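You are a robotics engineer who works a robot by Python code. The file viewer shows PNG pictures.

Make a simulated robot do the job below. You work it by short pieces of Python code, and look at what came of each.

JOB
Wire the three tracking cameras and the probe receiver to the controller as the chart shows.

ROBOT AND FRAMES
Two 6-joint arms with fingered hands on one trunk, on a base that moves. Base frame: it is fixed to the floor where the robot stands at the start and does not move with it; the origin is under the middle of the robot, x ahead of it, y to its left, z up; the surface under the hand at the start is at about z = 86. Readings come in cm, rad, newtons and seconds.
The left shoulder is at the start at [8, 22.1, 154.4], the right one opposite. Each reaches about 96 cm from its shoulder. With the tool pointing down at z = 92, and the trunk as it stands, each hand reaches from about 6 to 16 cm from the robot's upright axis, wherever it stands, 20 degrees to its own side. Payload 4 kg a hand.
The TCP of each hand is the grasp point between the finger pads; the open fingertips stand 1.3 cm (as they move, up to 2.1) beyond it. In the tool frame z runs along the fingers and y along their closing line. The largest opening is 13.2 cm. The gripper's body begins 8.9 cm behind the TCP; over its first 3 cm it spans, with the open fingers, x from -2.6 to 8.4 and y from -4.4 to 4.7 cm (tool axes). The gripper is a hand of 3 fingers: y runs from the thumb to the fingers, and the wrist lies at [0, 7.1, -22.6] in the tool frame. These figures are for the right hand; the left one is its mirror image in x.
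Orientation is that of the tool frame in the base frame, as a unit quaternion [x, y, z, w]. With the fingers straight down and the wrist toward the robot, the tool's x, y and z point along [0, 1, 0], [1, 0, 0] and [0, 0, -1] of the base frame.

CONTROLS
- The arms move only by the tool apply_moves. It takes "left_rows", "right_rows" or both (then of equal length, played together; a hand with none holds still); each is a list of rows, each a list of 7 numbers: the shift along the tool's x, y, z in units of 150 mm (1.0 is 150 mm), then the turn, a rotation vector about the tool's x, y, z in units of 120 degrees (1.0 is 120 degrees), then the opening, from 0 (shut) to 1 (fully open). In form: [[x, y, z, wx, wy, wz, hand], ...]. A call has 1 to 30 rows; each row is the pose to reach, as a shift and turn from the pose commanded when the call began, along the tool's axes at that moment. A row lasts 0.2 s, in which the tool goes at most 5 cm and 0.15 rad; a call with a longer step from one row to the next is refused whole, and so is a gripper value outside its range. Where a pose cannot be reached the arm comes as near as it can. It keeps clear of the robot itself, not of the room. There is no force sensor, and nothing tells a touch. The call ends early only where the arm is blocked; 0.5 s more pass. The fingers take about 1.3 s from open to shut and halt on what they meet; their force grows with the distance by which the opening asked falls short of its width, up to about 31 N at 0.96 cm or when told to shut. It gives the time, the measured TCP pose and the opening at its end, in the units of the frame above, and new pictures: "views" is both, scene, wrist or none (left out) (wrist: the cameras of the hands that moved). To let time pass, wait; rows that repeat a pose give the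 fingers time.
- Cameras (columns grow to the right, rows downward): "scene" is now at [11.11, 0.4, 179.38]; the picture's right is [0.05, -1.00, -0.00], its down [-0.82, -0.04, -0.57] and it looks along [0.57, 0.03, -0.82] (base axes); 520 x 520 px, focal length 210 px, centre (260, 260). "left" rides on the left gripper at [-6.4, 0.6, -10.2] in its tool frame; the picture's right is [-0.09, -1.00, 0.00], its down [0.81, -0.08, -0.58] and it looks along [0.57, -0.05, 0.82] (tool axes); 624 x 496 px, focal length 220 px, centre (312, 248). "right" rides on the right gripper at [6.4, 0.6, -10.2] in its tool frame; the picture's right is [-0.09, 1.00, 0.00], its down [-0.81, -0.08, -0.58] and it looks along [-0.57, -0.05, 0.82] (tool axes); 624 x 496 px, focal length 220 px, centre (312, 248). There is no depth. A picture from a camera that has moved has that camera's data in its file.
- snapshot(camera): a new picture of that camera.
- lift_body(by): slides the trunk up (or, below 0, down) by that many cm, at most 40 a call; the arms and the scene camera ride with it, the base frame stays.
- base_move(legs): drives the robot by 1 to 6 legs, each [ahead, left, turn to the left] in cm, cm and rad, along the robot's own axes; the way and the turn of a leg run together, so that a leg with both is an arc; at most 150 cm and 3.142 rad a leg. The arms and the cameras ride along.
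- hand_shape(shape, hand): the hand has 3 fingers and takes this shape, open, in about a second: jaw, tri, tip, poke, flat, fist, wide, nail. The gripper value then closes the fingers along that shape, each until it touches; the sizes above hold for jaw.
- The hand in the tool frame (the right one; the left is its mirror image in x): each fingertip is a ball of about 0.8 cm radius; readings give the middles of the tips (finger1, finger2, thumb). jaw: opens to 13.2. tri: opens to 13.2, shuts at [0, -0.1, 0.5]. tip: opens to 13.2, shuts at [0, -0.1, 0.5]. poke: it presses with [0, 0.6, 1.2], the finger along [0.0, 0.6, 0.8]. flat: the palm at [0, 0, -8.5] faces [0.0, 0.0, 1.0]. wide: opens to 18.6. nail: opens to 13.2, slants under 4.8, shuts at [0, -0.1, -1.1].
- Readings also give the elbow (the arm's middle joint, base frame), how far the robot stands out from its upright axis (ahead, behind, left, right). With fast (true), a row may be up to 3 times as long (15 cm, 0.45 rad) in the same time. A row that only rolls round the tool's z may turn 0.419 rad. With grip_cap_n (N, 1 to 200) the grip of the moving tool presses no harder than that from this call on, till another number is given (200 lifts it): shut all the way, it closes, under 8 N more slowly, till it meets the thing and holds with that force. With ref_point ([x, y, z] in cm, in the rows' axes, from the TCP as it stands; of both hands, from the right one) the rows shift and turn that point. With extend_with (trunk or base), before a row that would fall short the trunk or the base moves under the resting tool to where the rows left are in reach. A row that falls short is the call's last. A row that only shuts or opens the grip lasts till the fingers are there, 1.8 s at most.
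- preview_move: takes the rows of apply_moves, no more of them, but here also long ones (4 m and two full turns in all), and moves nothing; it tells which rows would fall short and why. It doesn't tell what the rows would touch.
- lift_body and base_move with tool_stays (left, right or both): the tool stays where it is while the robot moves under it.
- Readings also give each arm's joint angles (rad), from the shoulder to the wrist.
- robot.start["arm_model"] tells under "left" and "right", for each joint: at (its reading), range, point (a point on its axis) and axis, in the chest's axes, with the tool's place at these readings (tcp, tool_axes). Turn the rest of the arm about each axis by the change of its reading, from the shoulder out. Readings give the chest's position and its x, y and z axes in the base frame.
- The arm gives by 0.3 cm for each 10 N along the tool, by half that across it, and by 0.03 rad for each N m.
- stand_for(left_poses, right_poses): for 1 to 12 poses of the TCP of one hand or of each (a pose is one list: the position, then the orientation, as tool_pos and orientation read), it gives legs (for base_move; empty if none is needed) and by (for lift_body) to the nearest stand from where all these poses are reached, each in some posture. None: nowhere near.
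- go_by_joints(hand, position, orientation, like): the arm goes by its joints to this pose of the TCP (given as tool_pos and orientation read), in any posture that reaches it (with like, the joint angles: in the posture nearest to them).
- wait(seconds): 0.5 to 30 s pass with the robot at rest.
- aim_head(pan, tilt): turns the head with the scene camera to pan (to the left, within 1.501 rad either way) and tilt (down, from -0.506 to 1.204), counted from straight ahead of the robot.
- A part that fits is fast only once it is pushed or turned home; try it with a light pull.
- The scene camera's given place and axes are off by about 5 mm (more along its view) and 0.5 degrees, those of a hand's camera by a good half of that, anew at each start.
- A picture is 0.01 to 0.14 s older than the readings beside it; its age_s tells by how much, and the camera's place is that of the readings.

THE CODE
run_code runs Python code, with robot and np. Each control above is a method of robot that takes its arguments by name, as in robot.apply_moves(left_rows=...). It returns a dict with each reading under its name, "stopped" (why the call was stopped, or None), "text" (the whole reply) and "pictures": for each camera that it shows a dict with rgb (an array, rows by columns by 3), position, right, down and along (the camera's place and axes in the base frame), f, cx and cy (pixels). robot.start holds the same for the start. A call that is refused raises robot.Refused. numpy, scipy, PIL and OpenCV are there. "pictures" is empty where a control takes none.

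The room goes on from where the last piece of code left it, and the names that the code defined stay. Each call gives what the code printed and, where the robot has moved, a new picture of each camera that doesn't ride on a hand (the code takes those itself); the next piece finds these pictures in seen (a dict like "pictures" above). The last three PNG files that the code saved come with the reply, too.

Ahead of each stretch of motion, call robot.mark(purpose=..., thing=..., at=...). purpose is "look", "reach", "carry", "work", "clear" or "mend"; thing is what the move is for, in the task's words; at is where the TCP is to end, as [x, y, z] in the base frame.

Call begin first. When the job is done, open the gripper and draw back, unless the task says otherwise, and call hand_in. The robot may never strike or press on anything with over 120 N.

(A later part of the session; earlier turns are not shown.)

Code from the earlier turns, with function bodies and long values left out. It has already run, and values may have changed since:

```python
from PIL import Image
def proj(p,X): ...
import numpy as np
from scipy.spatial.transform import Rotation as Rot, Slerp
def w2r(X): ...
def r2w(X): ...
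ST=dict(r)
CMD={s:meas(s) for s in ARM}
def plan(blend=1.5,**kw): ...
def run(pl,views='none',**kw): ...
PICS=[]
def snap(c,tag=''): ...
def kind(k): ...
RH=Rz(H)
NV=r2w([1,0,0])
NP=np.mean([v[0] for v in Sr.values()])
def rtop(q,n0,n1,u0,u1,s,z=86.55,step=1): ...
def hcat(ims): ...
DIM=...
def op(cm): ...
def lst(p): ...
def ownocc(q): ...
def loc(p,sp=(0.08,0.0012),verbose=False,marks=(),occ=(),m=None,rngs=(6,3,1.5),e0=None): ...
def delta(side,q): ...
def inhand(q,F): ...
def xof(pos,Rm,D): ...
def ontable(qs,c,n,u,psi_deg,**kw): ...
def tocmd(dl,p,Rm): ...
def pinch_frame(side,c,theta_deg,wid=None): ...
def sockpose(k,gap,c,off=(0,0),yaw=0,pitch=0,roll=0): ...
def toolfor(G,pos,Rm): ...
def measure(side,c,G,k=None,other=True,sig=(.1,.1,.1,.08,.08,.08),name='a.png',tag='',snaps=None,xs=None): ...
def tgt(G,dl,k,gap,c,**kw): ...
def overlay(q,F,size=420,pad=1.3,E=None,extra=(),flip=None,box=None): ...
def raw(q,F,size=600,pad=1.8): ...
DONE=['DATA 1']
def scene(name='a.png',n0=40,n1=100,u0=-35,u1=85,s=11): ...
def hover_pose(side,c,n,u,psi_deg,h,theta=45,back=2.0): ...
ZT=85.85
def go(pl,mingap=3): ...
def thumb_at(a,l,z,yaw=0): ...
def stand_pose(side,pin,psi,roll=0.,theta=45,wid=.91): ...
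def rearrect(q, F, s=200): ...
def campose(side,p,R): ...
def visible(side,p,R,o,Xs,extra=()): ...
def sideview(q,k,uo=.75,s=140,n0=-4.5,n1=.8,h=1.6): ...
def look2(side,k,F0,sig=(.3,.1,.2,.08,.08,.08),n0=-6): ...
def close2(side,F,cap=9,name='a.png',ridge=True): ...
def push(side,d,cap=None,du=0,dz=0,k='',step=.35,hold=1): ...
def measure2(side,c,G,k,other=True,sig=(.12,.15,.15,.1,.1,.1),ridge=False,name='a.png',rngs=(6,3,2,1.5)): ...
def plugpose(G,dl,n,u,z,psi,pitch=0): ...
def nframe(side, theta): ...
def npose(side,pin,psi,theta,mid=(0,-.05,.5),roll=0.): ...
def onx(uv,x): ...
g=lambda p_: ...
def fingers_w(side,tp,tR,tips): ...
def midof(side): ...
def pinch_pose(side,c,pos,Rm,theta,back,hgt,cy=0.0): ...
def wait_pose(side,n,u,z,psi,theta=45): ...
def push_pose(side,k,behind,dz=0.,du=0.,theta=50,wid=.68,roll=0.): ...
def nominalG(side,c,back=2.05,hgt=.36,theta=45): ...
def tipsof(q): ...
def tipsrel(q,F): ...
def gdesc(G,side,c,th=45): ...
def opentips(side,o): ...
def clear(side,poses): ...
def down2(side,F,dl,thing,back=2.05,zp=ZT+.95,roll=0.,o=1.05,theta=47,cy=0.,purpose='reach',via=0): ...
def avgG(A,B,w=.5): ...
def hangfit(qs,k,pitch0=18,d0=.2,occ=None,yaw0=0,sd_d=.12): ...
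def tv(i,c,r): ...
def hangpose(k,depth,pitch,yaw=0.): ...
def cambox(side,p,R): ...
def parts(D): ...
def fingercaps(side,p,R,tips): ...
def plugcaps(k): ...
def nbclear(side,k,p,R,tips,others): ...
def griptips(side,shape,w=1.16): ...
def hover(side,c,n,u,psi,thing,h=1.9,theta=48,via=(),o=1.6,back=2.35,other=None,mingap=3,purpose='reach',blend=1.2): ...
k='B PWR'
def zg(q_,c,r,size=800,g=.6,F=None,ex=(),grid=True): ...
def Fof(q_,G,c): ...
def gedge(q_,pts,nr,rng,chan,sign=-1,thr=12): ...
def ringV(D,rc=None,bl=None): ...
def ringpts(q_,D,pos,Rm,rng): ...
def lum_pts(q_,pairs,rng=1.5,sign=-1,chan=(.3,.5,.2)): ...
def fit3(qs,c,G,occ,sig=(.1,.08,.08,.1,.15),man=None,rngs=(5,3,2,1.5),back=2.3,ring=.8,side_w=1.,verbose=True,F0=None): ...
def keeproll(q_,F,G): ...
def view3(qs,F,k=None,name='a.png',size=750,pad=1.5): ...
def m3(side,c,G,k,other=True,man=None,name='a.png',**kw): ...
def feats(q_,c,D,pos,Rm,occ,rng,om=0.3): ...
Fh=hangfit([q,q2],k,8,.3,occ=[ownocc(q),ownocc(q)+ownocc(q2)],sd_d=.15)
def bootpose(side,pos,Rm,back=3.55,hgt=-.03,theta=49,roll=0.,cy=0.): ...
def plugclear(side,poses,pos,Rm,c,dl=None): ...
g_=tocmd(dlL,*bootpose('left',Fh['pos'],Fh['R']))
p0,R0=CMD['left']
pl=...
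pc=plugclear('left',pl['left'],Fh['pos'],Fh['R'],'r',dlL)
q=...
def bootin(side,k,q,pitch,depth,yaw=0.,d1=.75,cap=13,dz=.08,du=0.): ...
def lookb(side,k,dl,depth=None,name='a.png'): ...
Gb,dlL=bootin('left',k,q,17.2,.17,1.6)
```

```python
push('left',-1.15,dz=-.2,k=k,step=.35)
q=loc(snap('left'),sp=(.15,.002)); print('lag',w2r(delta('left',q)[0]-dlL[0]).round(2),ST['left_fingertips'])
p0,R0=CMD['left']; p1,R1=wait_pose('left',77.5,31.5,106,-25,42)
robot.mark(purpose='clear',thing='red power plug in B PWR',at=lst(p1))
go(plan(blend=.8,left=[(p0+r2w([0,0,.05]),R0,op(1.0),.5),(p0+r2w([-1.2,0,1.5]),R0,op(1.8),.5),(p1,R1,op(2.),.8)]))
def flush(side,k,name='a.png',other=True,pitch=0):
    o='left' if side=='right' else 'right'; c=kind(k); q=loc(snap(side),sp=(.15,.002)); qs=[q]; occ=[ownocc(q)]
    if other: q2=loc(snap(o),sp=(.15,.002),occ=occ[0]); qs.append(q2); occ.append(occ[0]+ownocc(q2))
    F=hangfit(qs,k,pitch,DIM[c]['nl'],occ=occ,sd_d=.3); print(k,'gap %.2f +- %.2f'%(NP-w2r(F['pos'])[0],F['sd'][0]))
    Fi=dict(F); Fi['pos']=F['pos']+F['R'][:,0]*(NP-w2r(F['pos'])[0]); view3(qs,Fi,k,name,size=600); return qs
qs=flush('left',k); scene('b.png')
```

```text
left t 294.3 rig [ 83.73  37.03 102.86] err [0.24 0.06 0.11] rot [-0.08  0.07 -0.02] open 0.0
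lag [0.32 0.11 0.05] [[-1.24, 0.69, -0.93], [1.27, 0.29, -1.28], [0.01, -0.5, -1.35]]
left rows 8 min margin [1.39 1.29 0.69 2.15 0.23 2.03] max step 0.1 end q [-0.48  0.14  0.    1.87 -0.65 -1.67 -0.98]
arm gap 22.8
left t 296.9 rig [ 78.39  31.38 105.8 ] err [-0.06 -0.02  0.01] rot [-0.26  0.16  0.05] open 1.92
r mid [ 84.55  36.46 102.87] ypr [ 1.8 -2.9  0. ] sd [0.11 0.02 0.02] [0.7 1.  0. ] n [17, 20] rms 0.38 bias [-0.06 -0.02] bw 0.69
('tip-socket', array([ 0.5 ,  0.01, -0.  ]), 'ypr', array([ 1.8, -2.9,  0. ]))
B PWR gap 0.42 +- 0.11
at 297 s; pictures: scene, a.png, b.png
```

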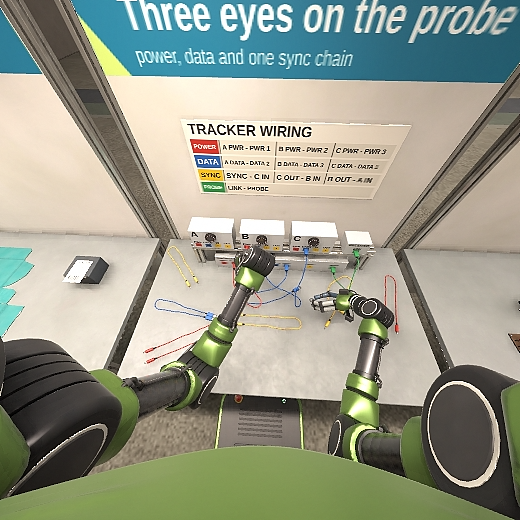

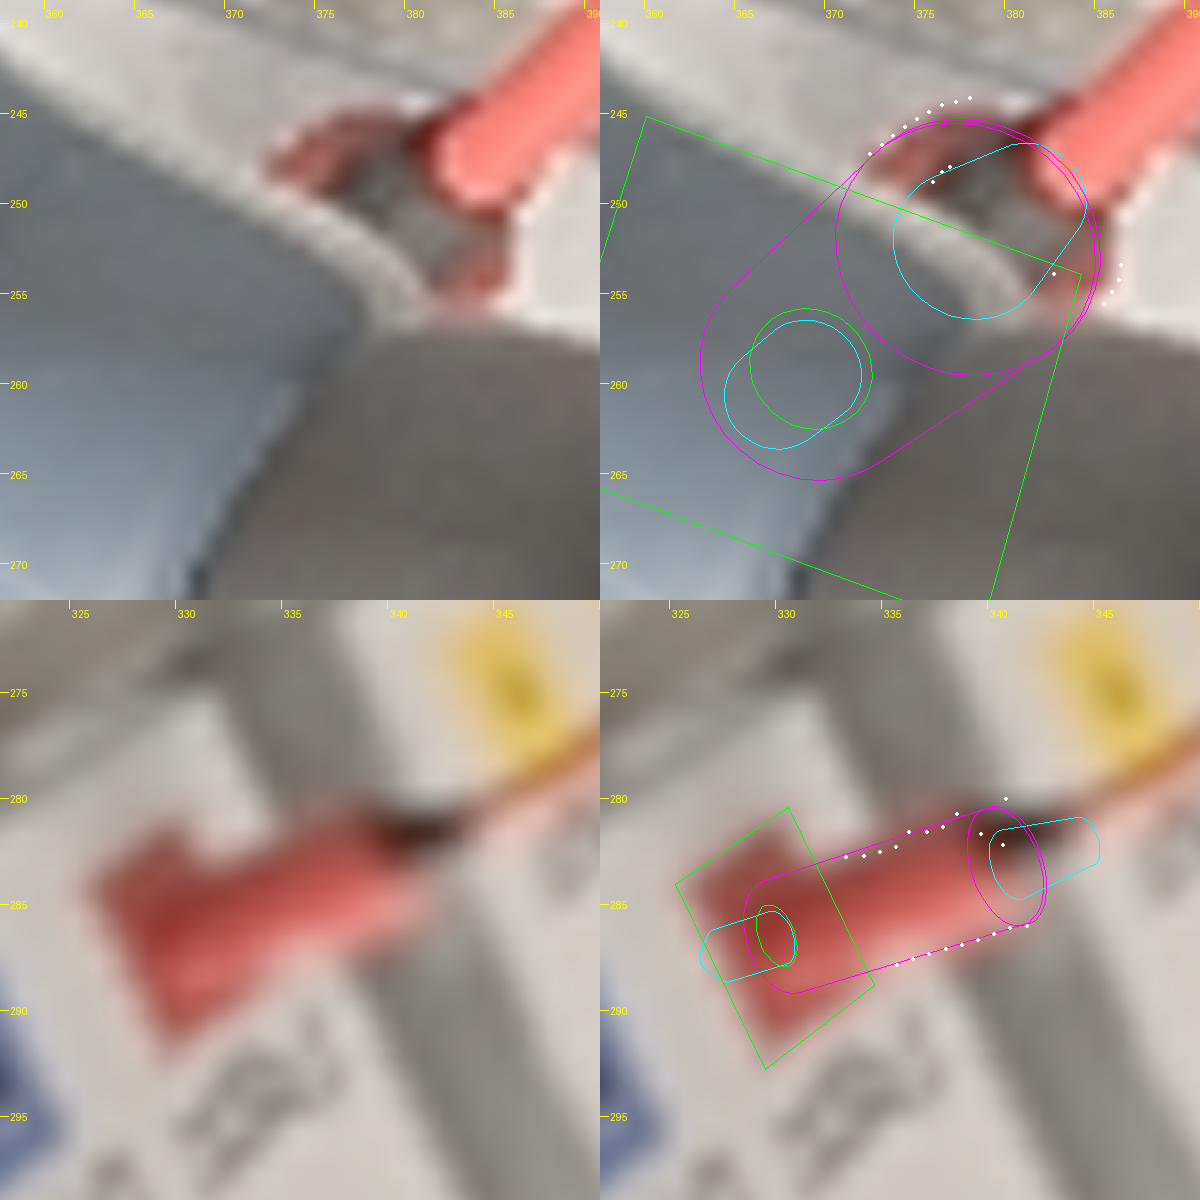

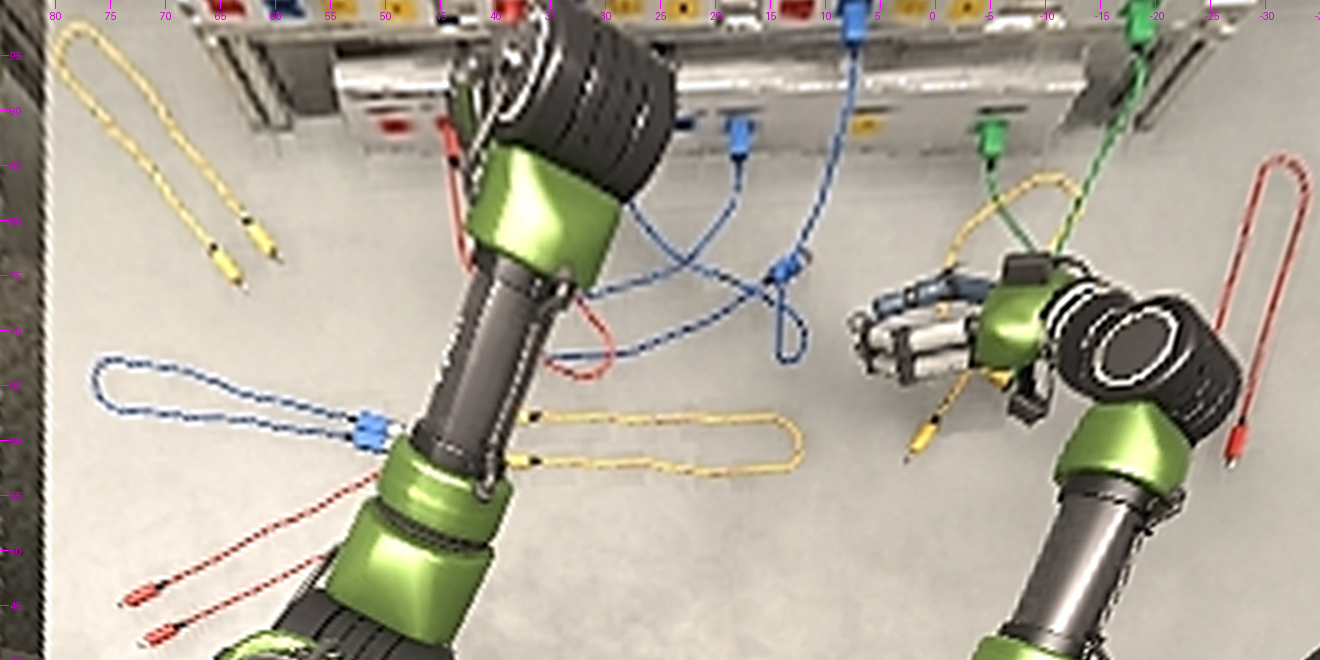

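```python
DONE.append('B PWR')
q,q2=qs
Fb=ontable([q2],'b',75.7,14.5,-70)
hcat([Image.fromarray(q['rgb']).resize((936,744)),Image.fromarray(q2['rgb']).resize((936,744))]).save('a.png')
hcat([rtop(q2,62,86,4,30,30,z=86.1,step=2),rtop(q,62,86,4,30,30,z=86.1,step=2)]).save('b.png')
```

```text
b mid [75.51 13.77 86.46] ypr [-57.6   0.1  -0. ] sd [0.03 0.03 0.01] [1.2 0.3 0.1] n [87] rms 0.16 bias [-0.1  -0.21] bw 0.73
at 297 s; pictures: a.png, b.png
```

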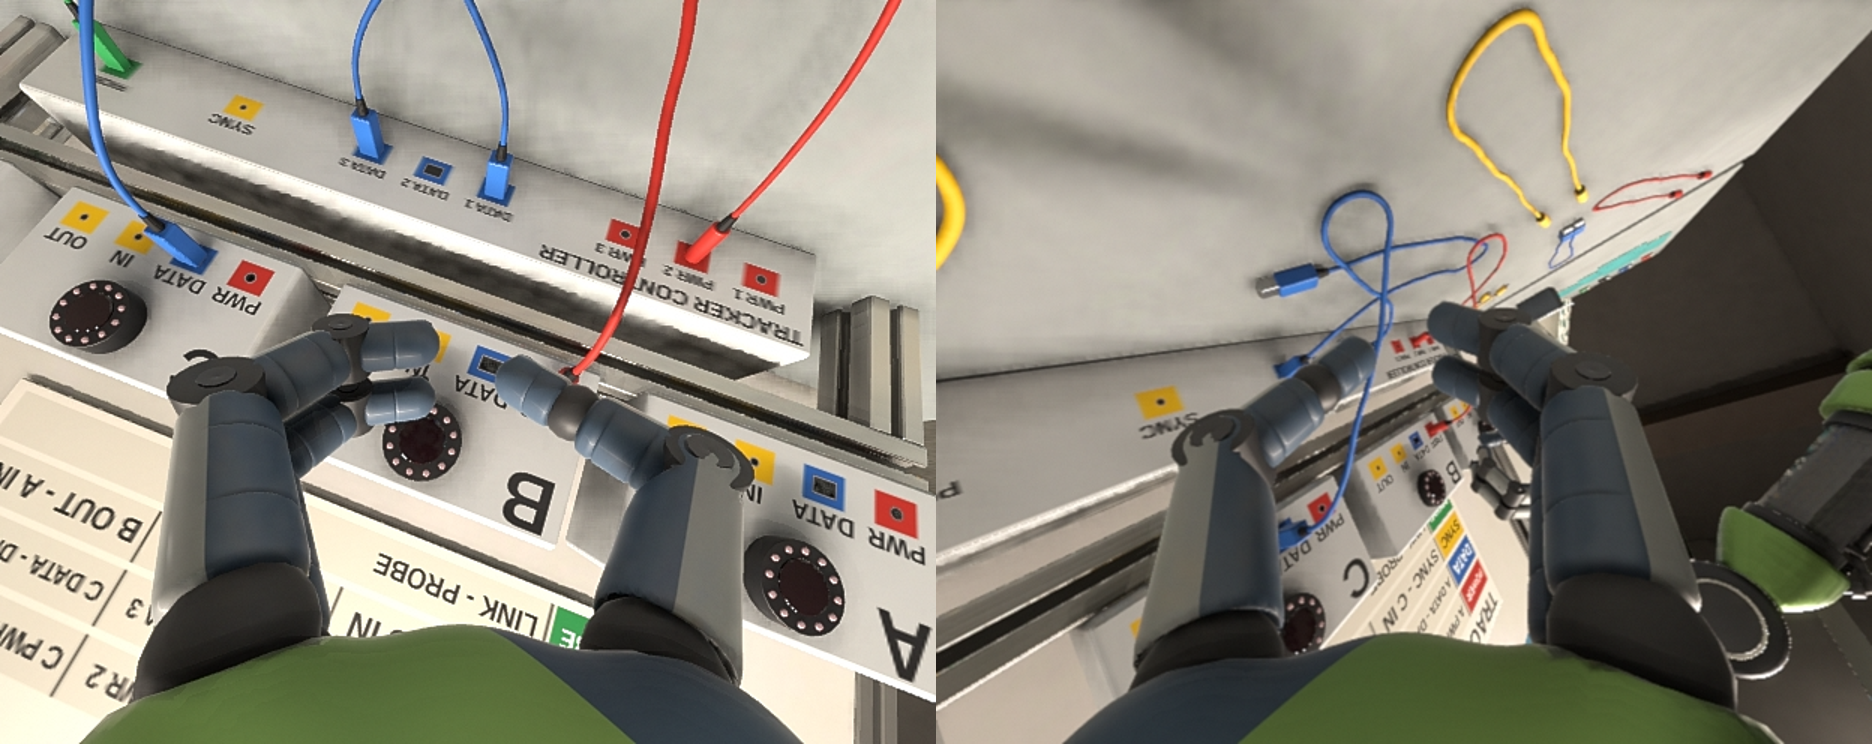

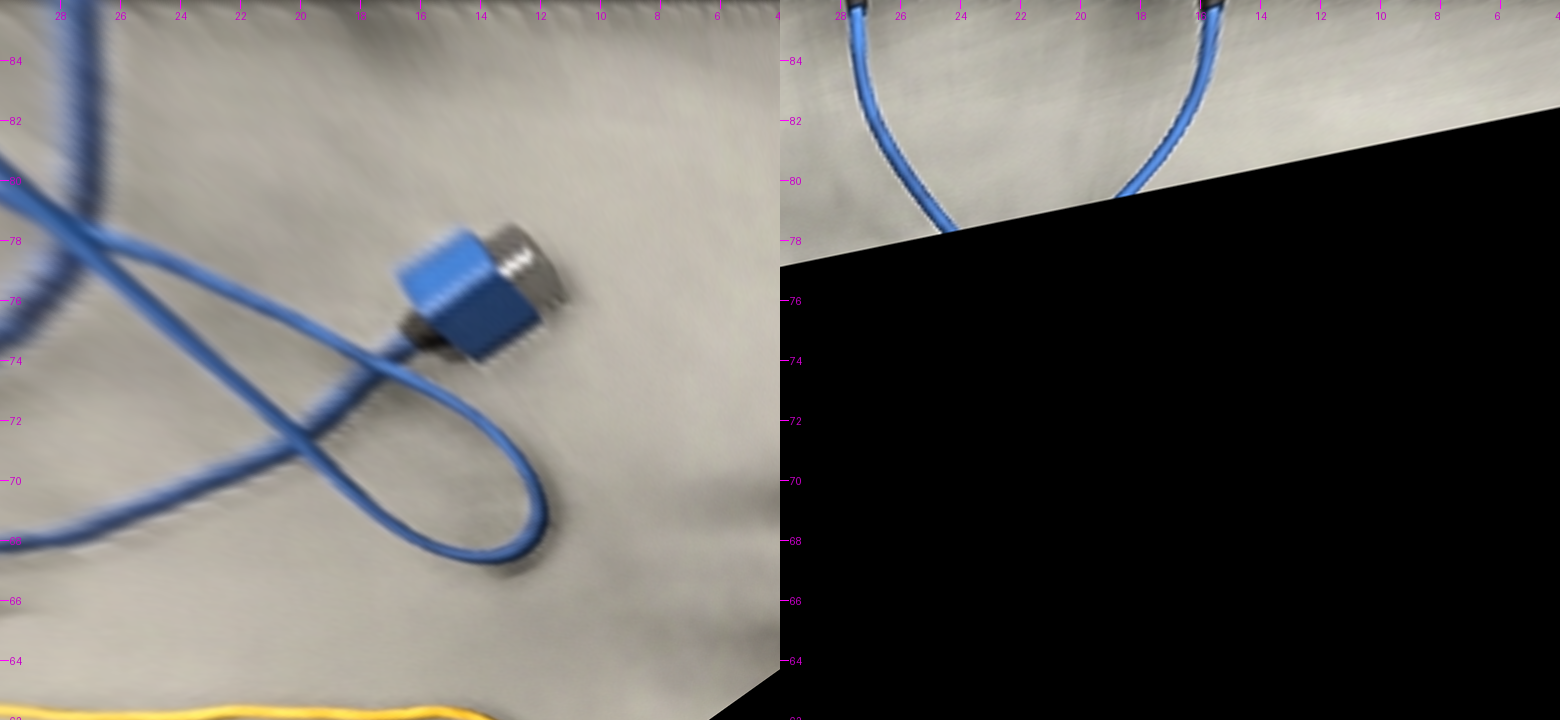

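```python
qsn=loc(snap('scene'),sp=(.1,.001),rngs=(2,1.5))
def densify(P,n=30):
    P=np.array(P,float); return np.vstack([a+(b-a)*np.linspace(0,1,n,endpoint=False)[:,None] for a,b in zip(P[:-1],P[1:])]+[P[-1:]])
def tri_curve(qa,Pa,za,qb,uvb):
    B=densify(uvb); out=[]
    for n_,u_ in Pa:
        X=r2w([n_,u_,za]); zs=np.arange(86,105,.05); Xs=qa['position']+(X-qa['position'])*((zs-qa['position'][2])/(za-qa['position'][2]))[:,None]
        d=np.linalg.norm(proj(qb,Xs)[:,None]-B[None],axis=2).min(1); out.append(np.r_[w2r(Xs[d.argmin()]),d.min()])
    return np.array(out)
uvb=(np.array([[1365,192],[1381,199],[1389,220],[1389,260],[1385,300],[1378,350],[1365,410],[1350,465],[1335,505],[1315,527]])-[936,0])/1.5
C3=tri_curve(qsn,[(68,14),(70,14.1),(72,14.1),(74,14),(77,13),(80,11),(83,9.5),(87,8.4),(91,7.6)],86.4,q2,uvb); print(C3.round(1))
cordB3=densify(C3[:,:3],8)@RH.T
def cordclear(side,poses,cord,tips=None):
    o=[]
    for p,R,op_ in poses:
        C=fingercaps(side,p,R,opentips(side,op_*13.2) if tips is None else tips); o.append(round(float((np.linalg.norm(C[:,None,:3]-cord[None],axis=2)-C[:,None,3]-.2).min()),1))
    return o
for th in (45,50):
    print(th,cordclear('left',[(*hover_pose('left','b',75.5,13.8,-58,h,theta=th,back=2.15),op(1.9)) for h in(0,1,2,3,5,8)],cordB3))
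rtop(qsn,62,90,4,32,30,z=86.4,step=2).save('a.png')
```

```text
[[ 67.4  14.2  87.7   0.4]
 [ 68.7  14.6  89.3   0.4]
 [ 70.   14.8  90.6   0.2]
 [ 71.2  14.9  91.9   0.5]
 [ 72.8  14.3  94.2   0.1]
 [ 74.1  13.   96.7   0.6]
 [ 75.6  12.1  98.6   0.4]
 [ 77.7  11.6 100.6   0.4]
 [ 80.1  11.2 102.    0.1]]
45 [-0.7, -0.2, 0.3, 0.6, 0.6, -0.3]
50 [-0.8, -0.1, 0.3, 0.8, 0.5, -0.6]
at 297 s; pictures: a.png
```

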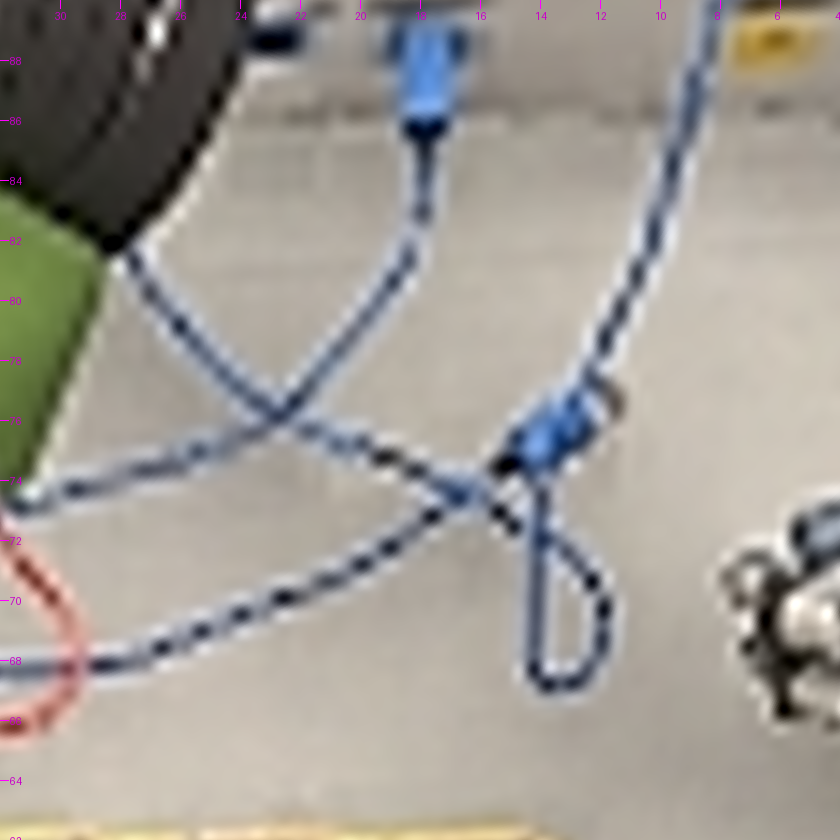

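```python
via=[(*wait_pose('left',74.5,23,103,-45,44),op(2.),1.),(*wait_pose('left',72.6,18.6,91.8,-58,46),op(2.),.9)]
p1,R1=hover_pose('left','b',75.5,13.8,-58,2.0,theta=48,back=2.15)
pl=plan(blend=1.2,left=via+[(p1,R1,op(2.),.45)]); print(cordclear('left',pl['left'],cordB3))
robot.mark(purpose='reach',thing='blue data plug for B DATA',at=lst(p1))
if go(pl):
    q=loc(snap('left','hover'),sp=(.15,.002),verbose=True); dlL=delta('left',q); print('true-cmd',w2r(dlL[0]).round(2))
    Fb=ontable([q],'b',75.5,13.8,-58); print(tipsrel(q,Fb).round(2).tolist())
    hcat([Image.fromarray(q['rgb']).resize((880,700)),overlay(q,Fb,700,pad=2.2,E=Fb['E'][0])]).save('a.png'); Image.fromarray(snap('right')['rgb']).resize((936,744)).save('b.png')
```

```text
[15.0, 12.1, 9.4, 6.8, 4.2, 1.5, -0.5, -0.5, 0.4, 0.4]
left rows 10 min margin [1.21 1.21 0.7  2.22 0.38 1.93] max step 0.13 end q [-0.66  0.18  0.    1.26 -0.61 -0.87 -0.93]
arm gap 4.7
left t 299.5 rig [75.66 13.87 88.48] err [-0.16  0.04 -0.09] rot [ 0.12 -0.07 -0.03] open 1.92
loc left 223 7 pts 209 e [ 0.06  0.06 -0.11] [-0.04 -0.03  0.09] sd [0.024 0.03  0.018] bias 0.11 rms 0.19
true-cmd [-0.08 -0.04 -0.03]
b mid [75.47 13.69 86.46] ypr [-55.9  -0.   -0. ] sd [0.03 0.03 0.01] [0.4 0.2 0.1] n [76] rms 0.23 bias [-0.05  0.  ] bw 0.78
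[[-2.1, -1.81, 2.32], [-0.69, -0.96, 3.98], [-2.42, 1.99, 2.11]]
at 300 s; pictures: scene, a.png, b.png
```

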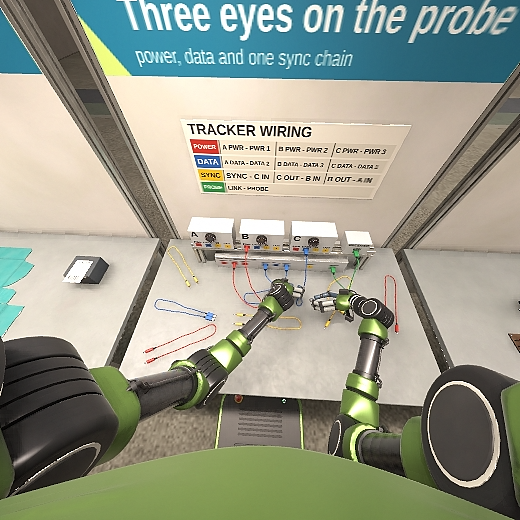

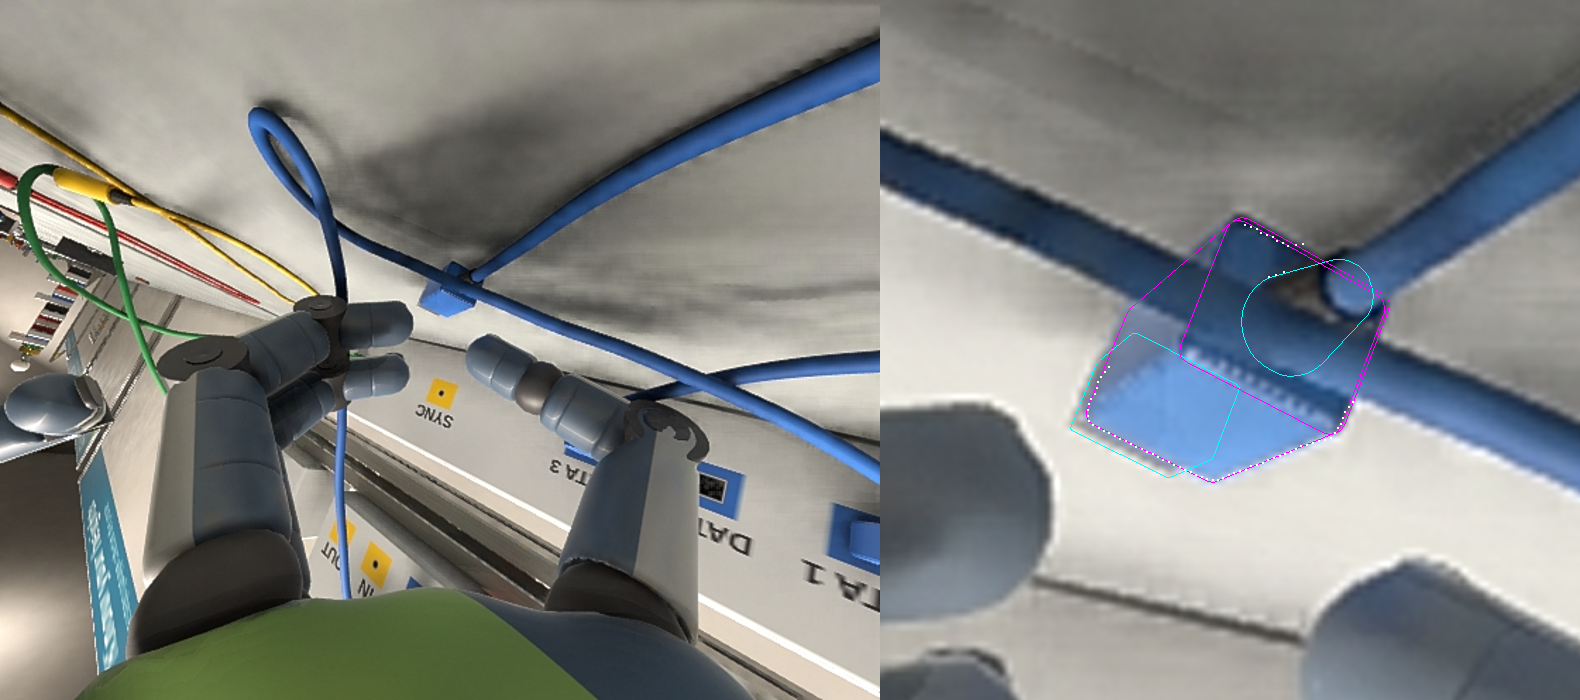

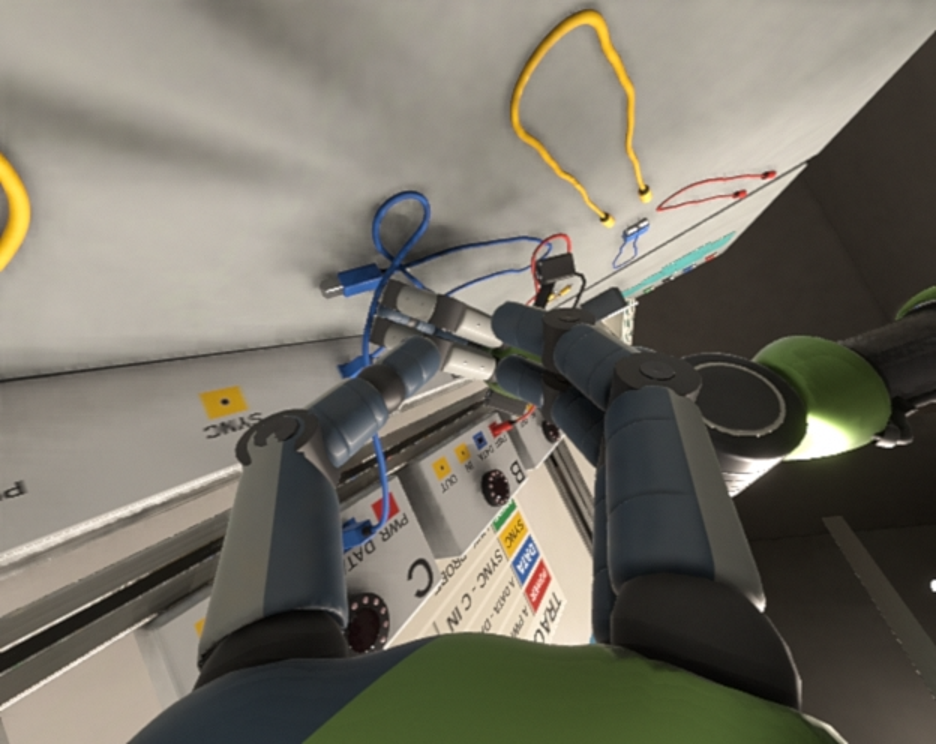

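```python
q2=loc(PICS[-1],sp=(.15,.002),occ=ownocc(q))
hcat([zg(q,[330,215],110,900),zg(q2,[268,180],55,900)]).save('a.png')
```

```text
at 300 s; pictures: a.png
```

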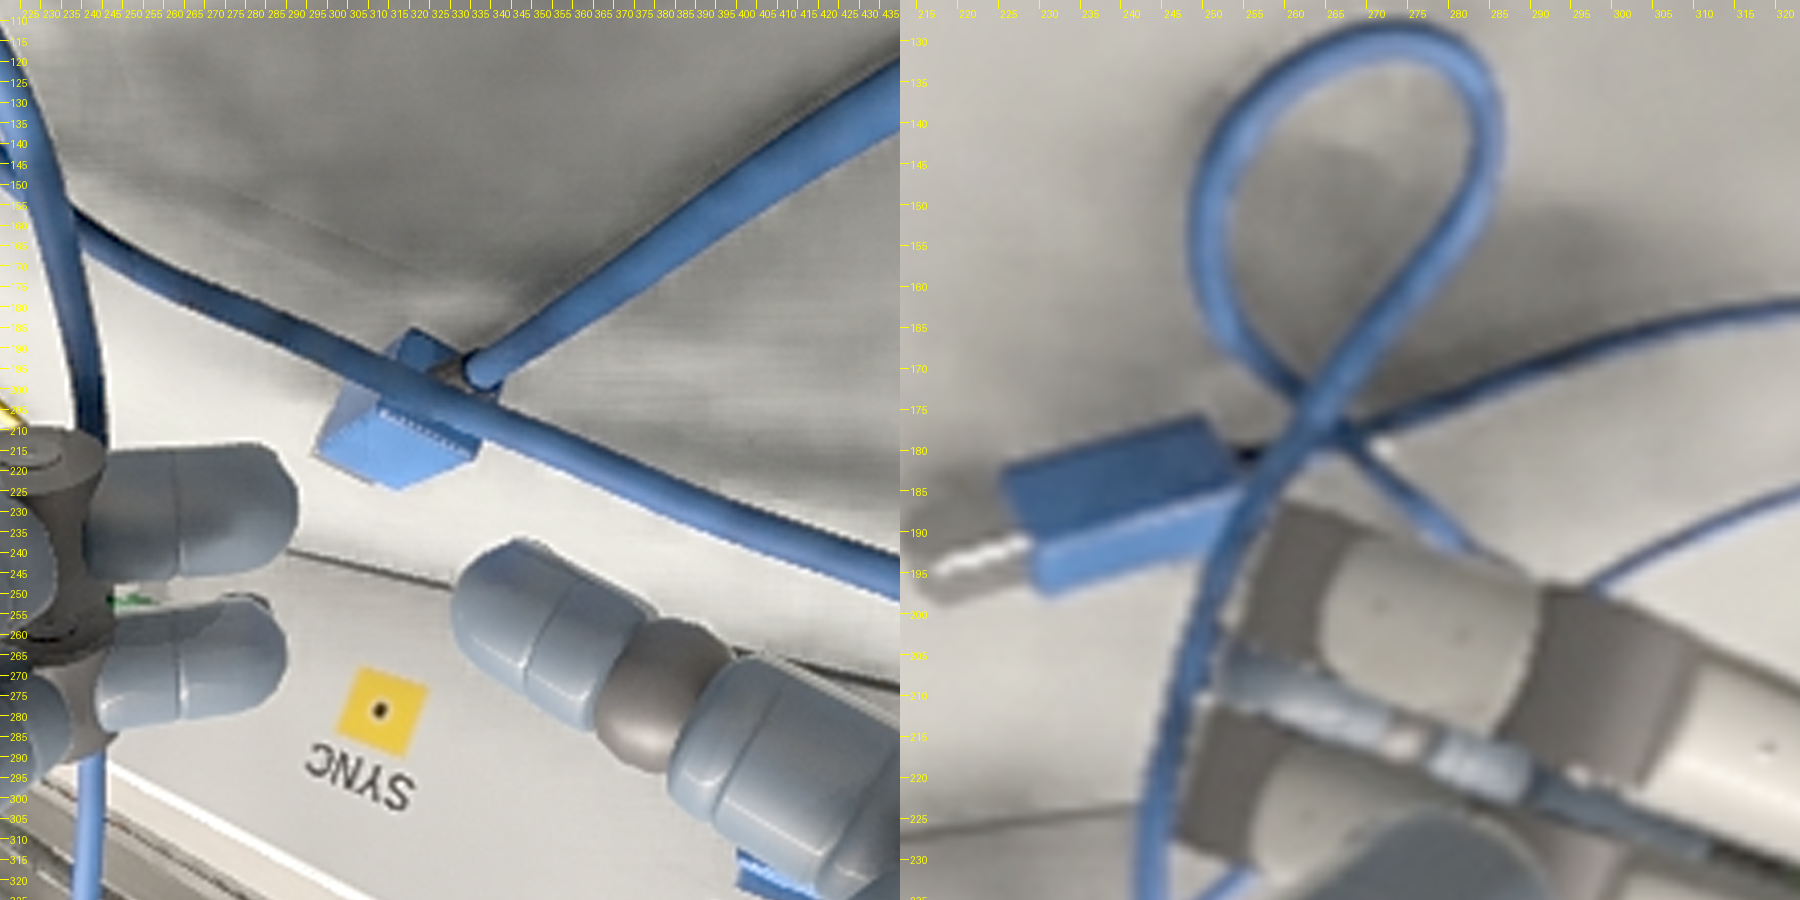

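```python
def tri2(qa,uva,qb,uvb,d0=4,d1=30):
    B=densify(uvb); out=[]
    for u_,v_ in uva:
        r=qa['along']+qa['right']*(u_-qa['cx'])/qa['f']+qa['down']*(v_-qa['cy'])/qa['f']; Xs=qa['position']+np.arange(d0,d1,.02)[:,None]*r; Xs=Xs[Xs[:,2]>ZT+.1]
        d=np.linalg.norm(proj(qb,Xs)[:,None]-B[None],axis=2).min(1); out.append(np.r_[w2r(Xs[d.argmin()]),d.min()])
    return np.array(out)
px=lambda x,y:((x-450)/450*110+330,(y-450)/450*110+215); px2=lambda x,y:((x-1350)/450*55+268,(y-450)/450*55+180)
C4=tri2(q,[px(*v) for v in[(90,230),(200,292),(300,338),(400,382),(500,425),(650,487),(850,562)]],q2,[px2(*v) for v in[(1210,220),(1212,290),(1240,350),(1300,400),(1350,440),(1460,540)]]); print(C4.round(2))
print(((C4[:,:3]@RH.T-Fb['pos'])@Fb['R']).round(2))
low=densify(C4[:,:3],8)@RH.T
for back in (1.9,2.1): print(back,cordclear('left',[(*hover_pose('left','b',*Fb['x'][:2],np.degrees(Fb['x'][3]),h,theta=48,back=back),op(1.7)) for h in(0.1,.5,1)],low))
```

```text
[[71.16 11.92 86.54  0.09]
 [72.03 13.12 86.79  0.1 ]
 [72.52 14.44 87.05  0.05]
 [72.99 15.61 87.26  0.08]
 [73.46 16.66 87.42  0.11]
 [74.07 18.11 87.63  0.2 ]
 [75.35 19.7  87.6   5.12]]
[[-2.31 -4.55  0.08]
 [-2.82 -3.17  0.33]
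 [-3.63 -2.02  0.59]
 [-4.34 -0.97  0.79]
 [-4.95  0.    0.95]
 [-5.8   1.33  1.16]
 [-6.4   3.27  1.14]]
1.9 [0.2, 0.4, 0.7]
2.1 [0.0, 0.3, 0.5]
at 300 s; pictures: none, as the robot has not moved
```

```python
q=down2('left',Fb,dlL,'blue data plug for B DATA',back=2.15,zp=ZT+.88,o=1.5,theta=50)
F1=ontable([q],'b',*Fb['x'][:2],np.degrees(Fb['x'][3]),rngs=(3,2,1.5)); print('rel plug',tipsrel(q,F1).round(2).tolist())
hcat([raw(q,F1,700,pad=2.4),overlay(q,F1,700,pad=2.4,E=F1['E'][0])]).save('a.png')
```

```text
left t 301.0 rig [75.87 13.84 86.68] err [ 0.01  0.07 -0.  ] rot [-0.09 -0.17  0.11] open 1.41
loc left 225 6 pts 199 e [-0.02  0.14 -0.09] [-0.02  0.13  0.06] sd [0.021 0.029 0.023] bias 0.07 rms 0.16
tips [[-1.15, 1.48, -1.06], [1.2, 1.52, -0.95], [-0.03, -1.58, -1.17]] rel plug [[-2.01, -1.48, 0.32], [-0.57, -0.52, 1.92], [-2.3, 1.8, 0.18]] true-cmd [ 0.02  0.05 -0.04]
b mid [75.68 13.59 86.46] ypr [-55.2   0.5  -0. ] sd [0.06 0.05 0.01] [0.9 0.2 0.1] n [70] rms 0.32 bias [0.24 0.  ] bw 0.67
rel plug [[-2.22, -1.59, 0.33], [-0.76, -0.65, 1.91], [-2.48, 1.7, 0.19]]
at 301 s; pictures: scene, a.png
```

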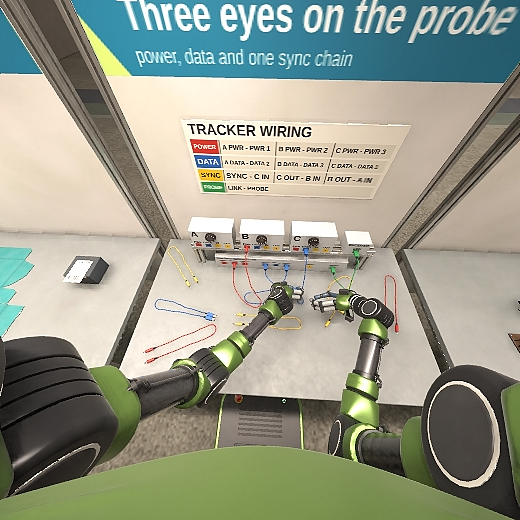

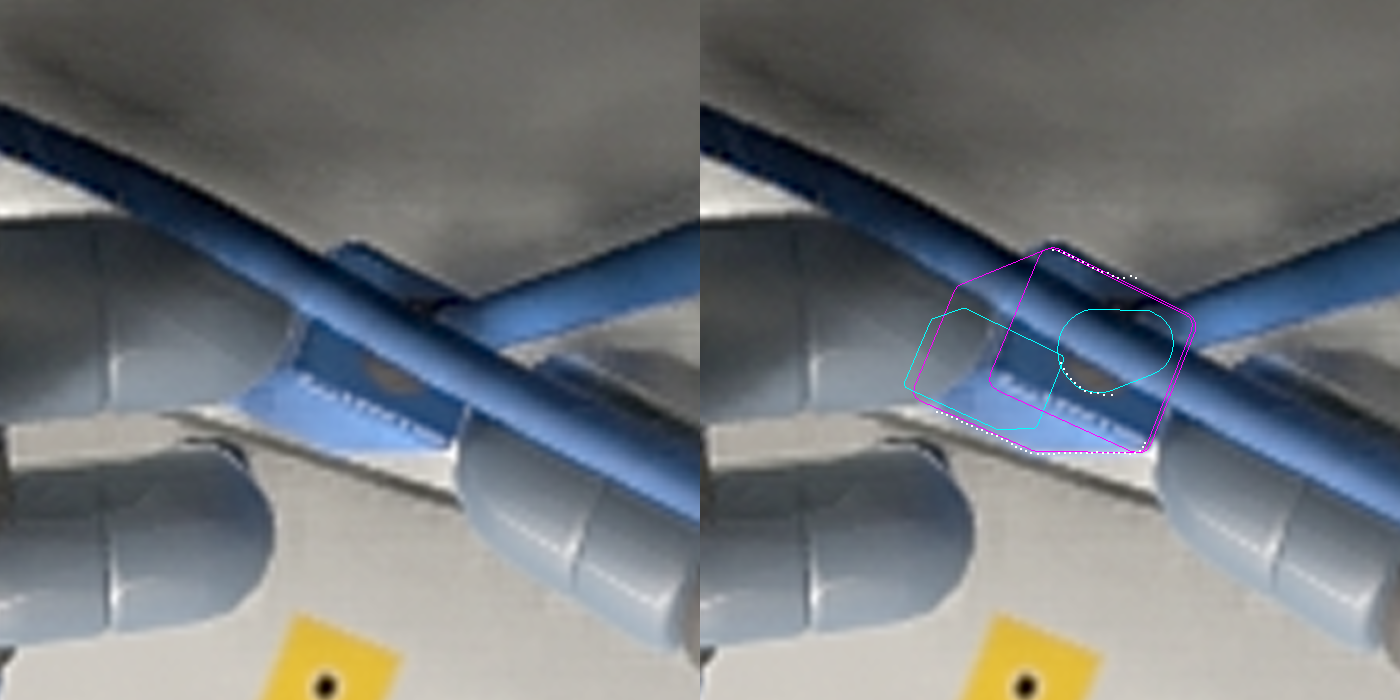

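```python
Fc,GL,qc=close2('left',F1,cap=12,name='c.png')
dlL=delta('left',qc); p0,R0=CMD['left']
w=[(p0+[0,0,2.],R0,0.,.35),(*plugpose(GL,dlL,78.5,20,95.5,-40),0.,.55)]
robot.mark(purpose='carry',thing='blue data plug to B DATA',at=lst(tgt(GL,dlL,'B DATA',.9,'b')[0]))
r=go(plan(blend=1.2,left=w))
F,GL2,dlL,qs=measure('left','b',GL,None,sig=(.15,.15,.15,.12,.12,.1))
hcat([Image.fromarray(qs[0]['rgb']).resize((936,744)),Image.fromarray(qs[1]['rgb']).resize((936,744))]).save('b.png')
```

```text
left t 301.9 rig [75.89 13.82 86.69] err [0.02 0.06 0.01] rot [0.17 0.05 0.14] open 0.61
b mid [75.64 13.65 86.46] ypr [-53.9  -0.1  -1.3] sd [0.07 0.05 0.02] [1.1 0.3 0.5] n [62] rms 0.24 bias [-0.04  0.  ] bw 0.7
[[-1.22, 1.38, -0.99], [1.17, 0.36, -1.08], [0.02, -1.49, -1.16]] tips rel plug [[-2.13, -1.56, 0.19], [-1.08, 0.31, 1.66], [-2.25, 1.61, 0.29]]
front face from pinch [ 2.18  0.06 -0.47] yaw,pitch,roll [ 1.7 -5.1 -1.2]
left rows 7 min margin [1.2  1.24 0.99 2.19 0.86 2.15] max step 0.08 end q [-0.6   0.09  0.    1.57 -0.67 -1.15 -0.84]
arm gap 4.7
left t 304.2 rig [77.63 21.03 95.67] err [-0.03 -0.01 -0.06] rot [-0.12  0.06 -0.07] open 0.3
loc left 227 11 pts 405 e [-0.03 -0.09 -0.06] [-0.03  0.11  0.1 ] sd [0.005 0.006 0.019] bias 0.06 rms 0.14
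loc right 228 8 pts 206 e [0.06 0.01 0.09] [0.02 0.02 0.19] sd [0.025 0.035 0.037] bias -0.12 rms 0.19
b mid [77.49 20.83 95.62] ypr [-37.2   2.2   6.3] sd [0.02 0.02 0.01] [0.6 0.4 0.6] n [67, 39] rms 0.26 bias [-0.18 -0.1 ] bw 0.75
front face from pinch [ 2.25  0.1  -0.36] yaw,pitch,roll [ 4.9 -2.8  5.6]
true-cmd [0.04 0.   0.04] [-0.05  0.12 -0.04] tips [[-1.22, 1.38, -0.99], [1.21, -0.02, -1.29], [0.0, -1.12, -1.32]]
at 305 s; pictures: scene, c.png, a.png, b.png
```

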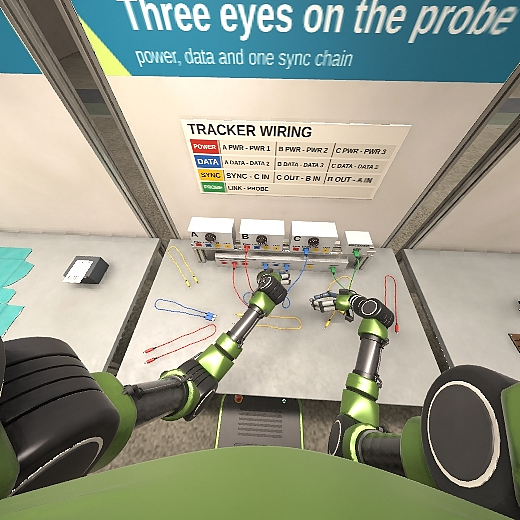

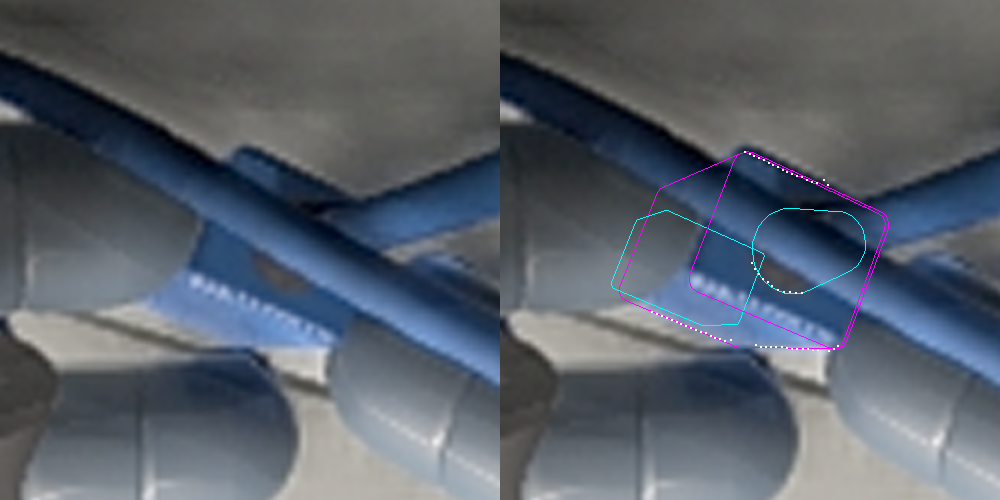

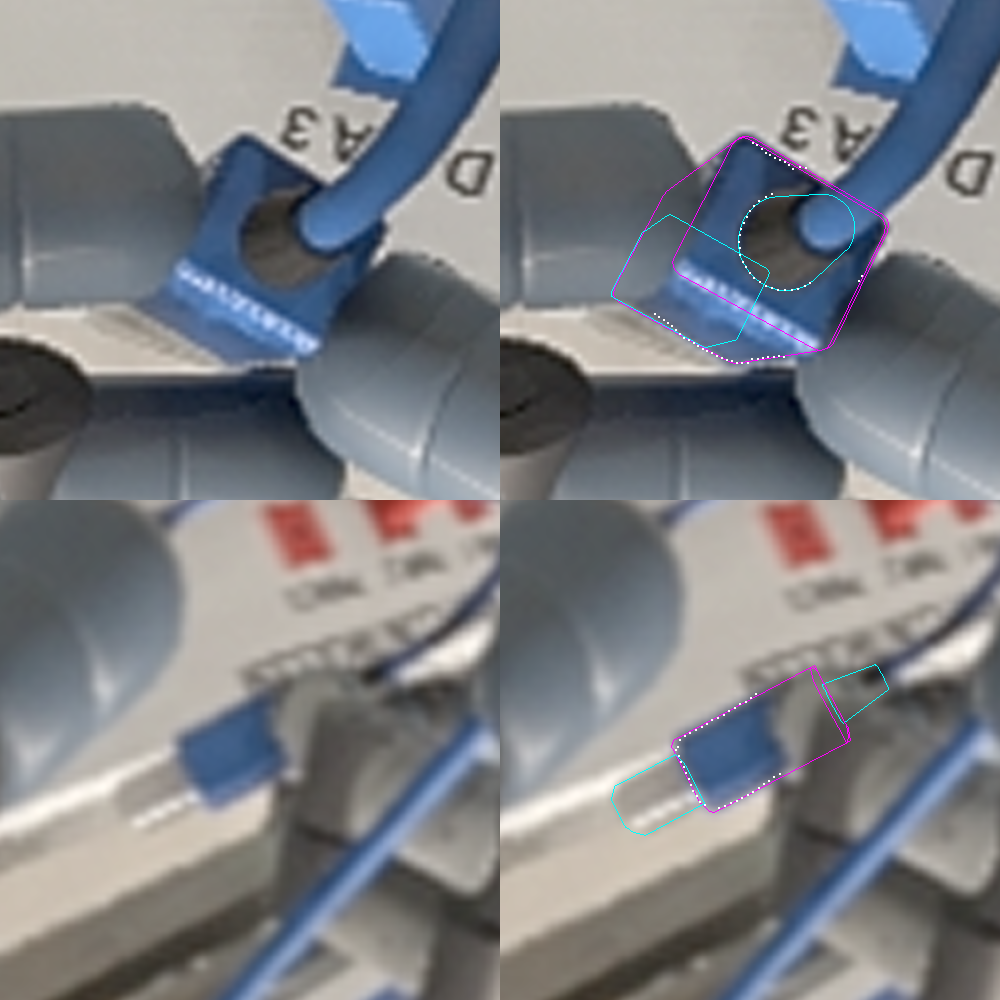

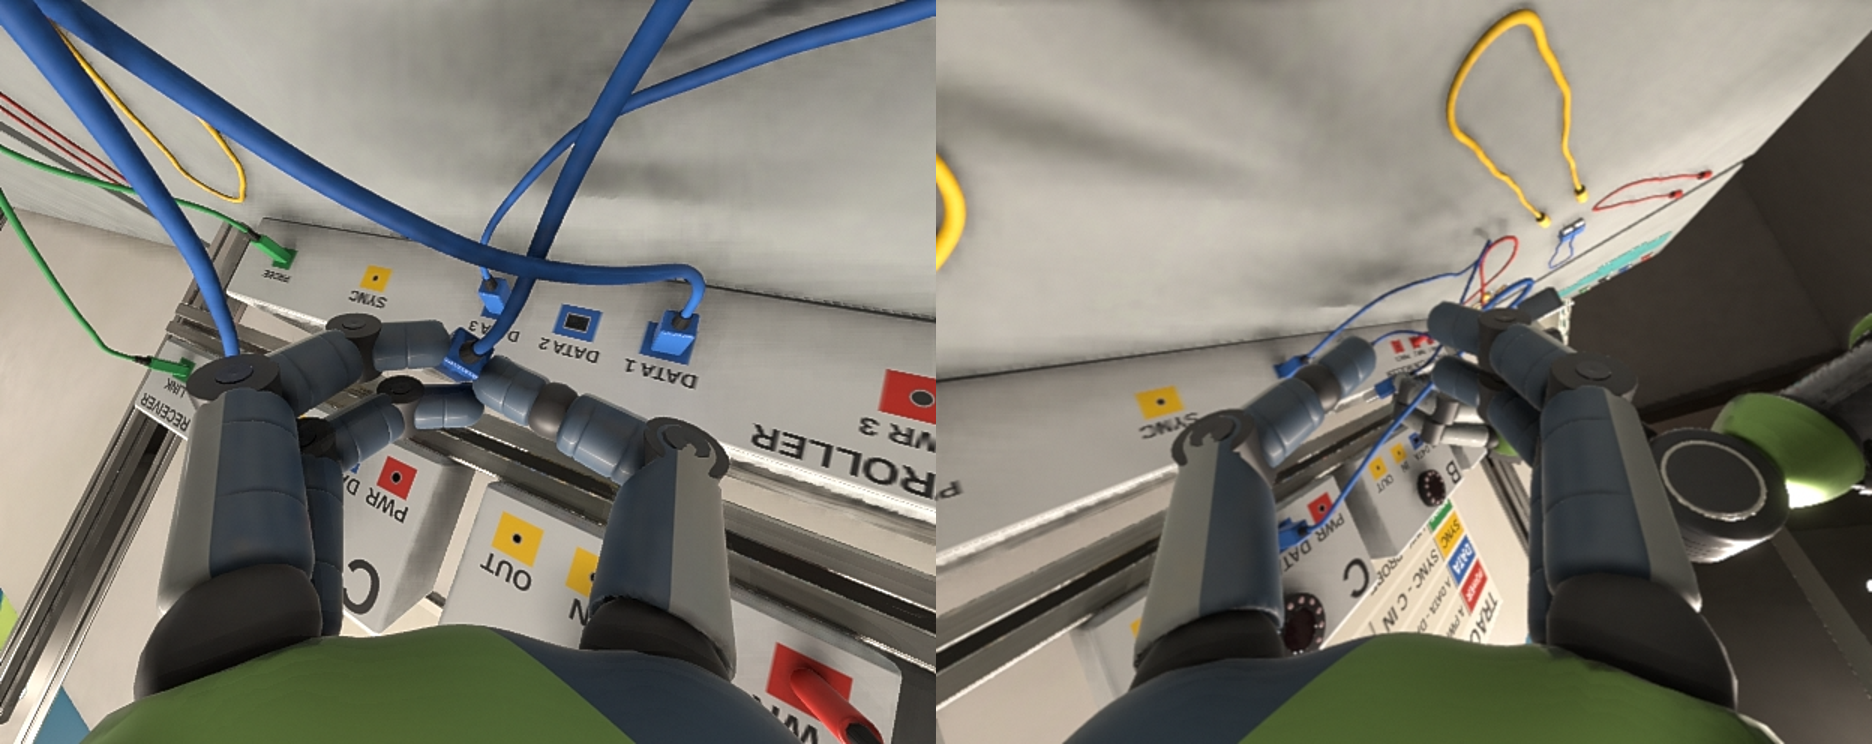

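```python
k='B DATA'
for g in (.9,0,-1.29): print(nbclear('left',k,*toolfor(GL2,*sockpose(k,g,'b')),ST['left_fingertips'],DONE))
print(nbclear('left',k,*toolfor(GL2,*sockpose(k,3,'b')),ST['left_fingertips'],DONE))
```

```text
({'B PWR': [1.26, 0.14]}, 'panel', 2.54)
({'B PWR': [0.54, -0.11]}, 'panel', 1.64)
({'B PWR': [-0.19, -0.29]}, 'panel', 0.35)
({'B PWR': [2.86, 0.87]}, 'panel', 4.64)
at 305 s; pictures: none, as the robot has not moved
```

```python
w=[(*plugpose(GL2,dlL,79.3,25,102.6,-22),0.,.6),(*plugpose(GL2,dlL,81.3,31,103.1,-4),0.,.6),(*tgt(GL2,dlL,k,2.5,'b'),0.,.5),(*tgt(GL2,dlL,k,.8,'b'),0.,.25)]
r=go(plan(blend=1.2,left=w))
F,GL3,dlL,qs=measure('left','b',GL2,k)
hcat([Image.fromarray(qs[0]['rgb']).resize((936,744)),Image.fromarray(qs[1]['rgb']).resize((936,744))]).save('b.png')
```

```text
left rows 12 min margin [1.27 1.24 0.79 2.16 0.34 2.16] max step 0.09 end q [-0.48  0.22  0.    1.64 -0.7  -1.65 -0.57]
arm gap 11.0
left t 308.5 rig [ 82.89  32.61 102.88] err [-0.07 -0.01  0.06] rot [0.46 0.15 0.3 ] open 0.23
loc left 229 11 pts 462 e [ 0.06  0.03 -0.14] [-0.09 -0.09 -0.08] sd [0.004 0.008 0.006] bias 0.06 rms 0.15
loc right 230 9 pts 209 e [ 0.08 -0.01  0.08] [0.06 0.02 0.23] sd [0.025 0.032 0.035] bias -0.1 rms 0.22
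b mid [ 82.82  32.35 102.72] ypr [-0.1  3.   1.2] sd [0.06 0.02 0.01] [0.6 0.4 0.6] n [68, 14] rms 0.21 bias [0.07 0.04] bw 0.77
tip-socket [-0.95  0.03  0.11] ypr [-0.1  3.   1.2]
front face from pinch [ 2.25  0.09 -0.29] yaw,pitch,roll [ 4.3 -0.1  6.3]
true-cmd [-0.1   0.03  0.  ] [ 0.39 -0.09  0.2 ] tips [[-1.21, 1.29, -0.99], [1.26, -0.11, -1.31], [-0.06, -1.23, -1.24]]
at 309 s; pictures: scene, a.png, b.png
```

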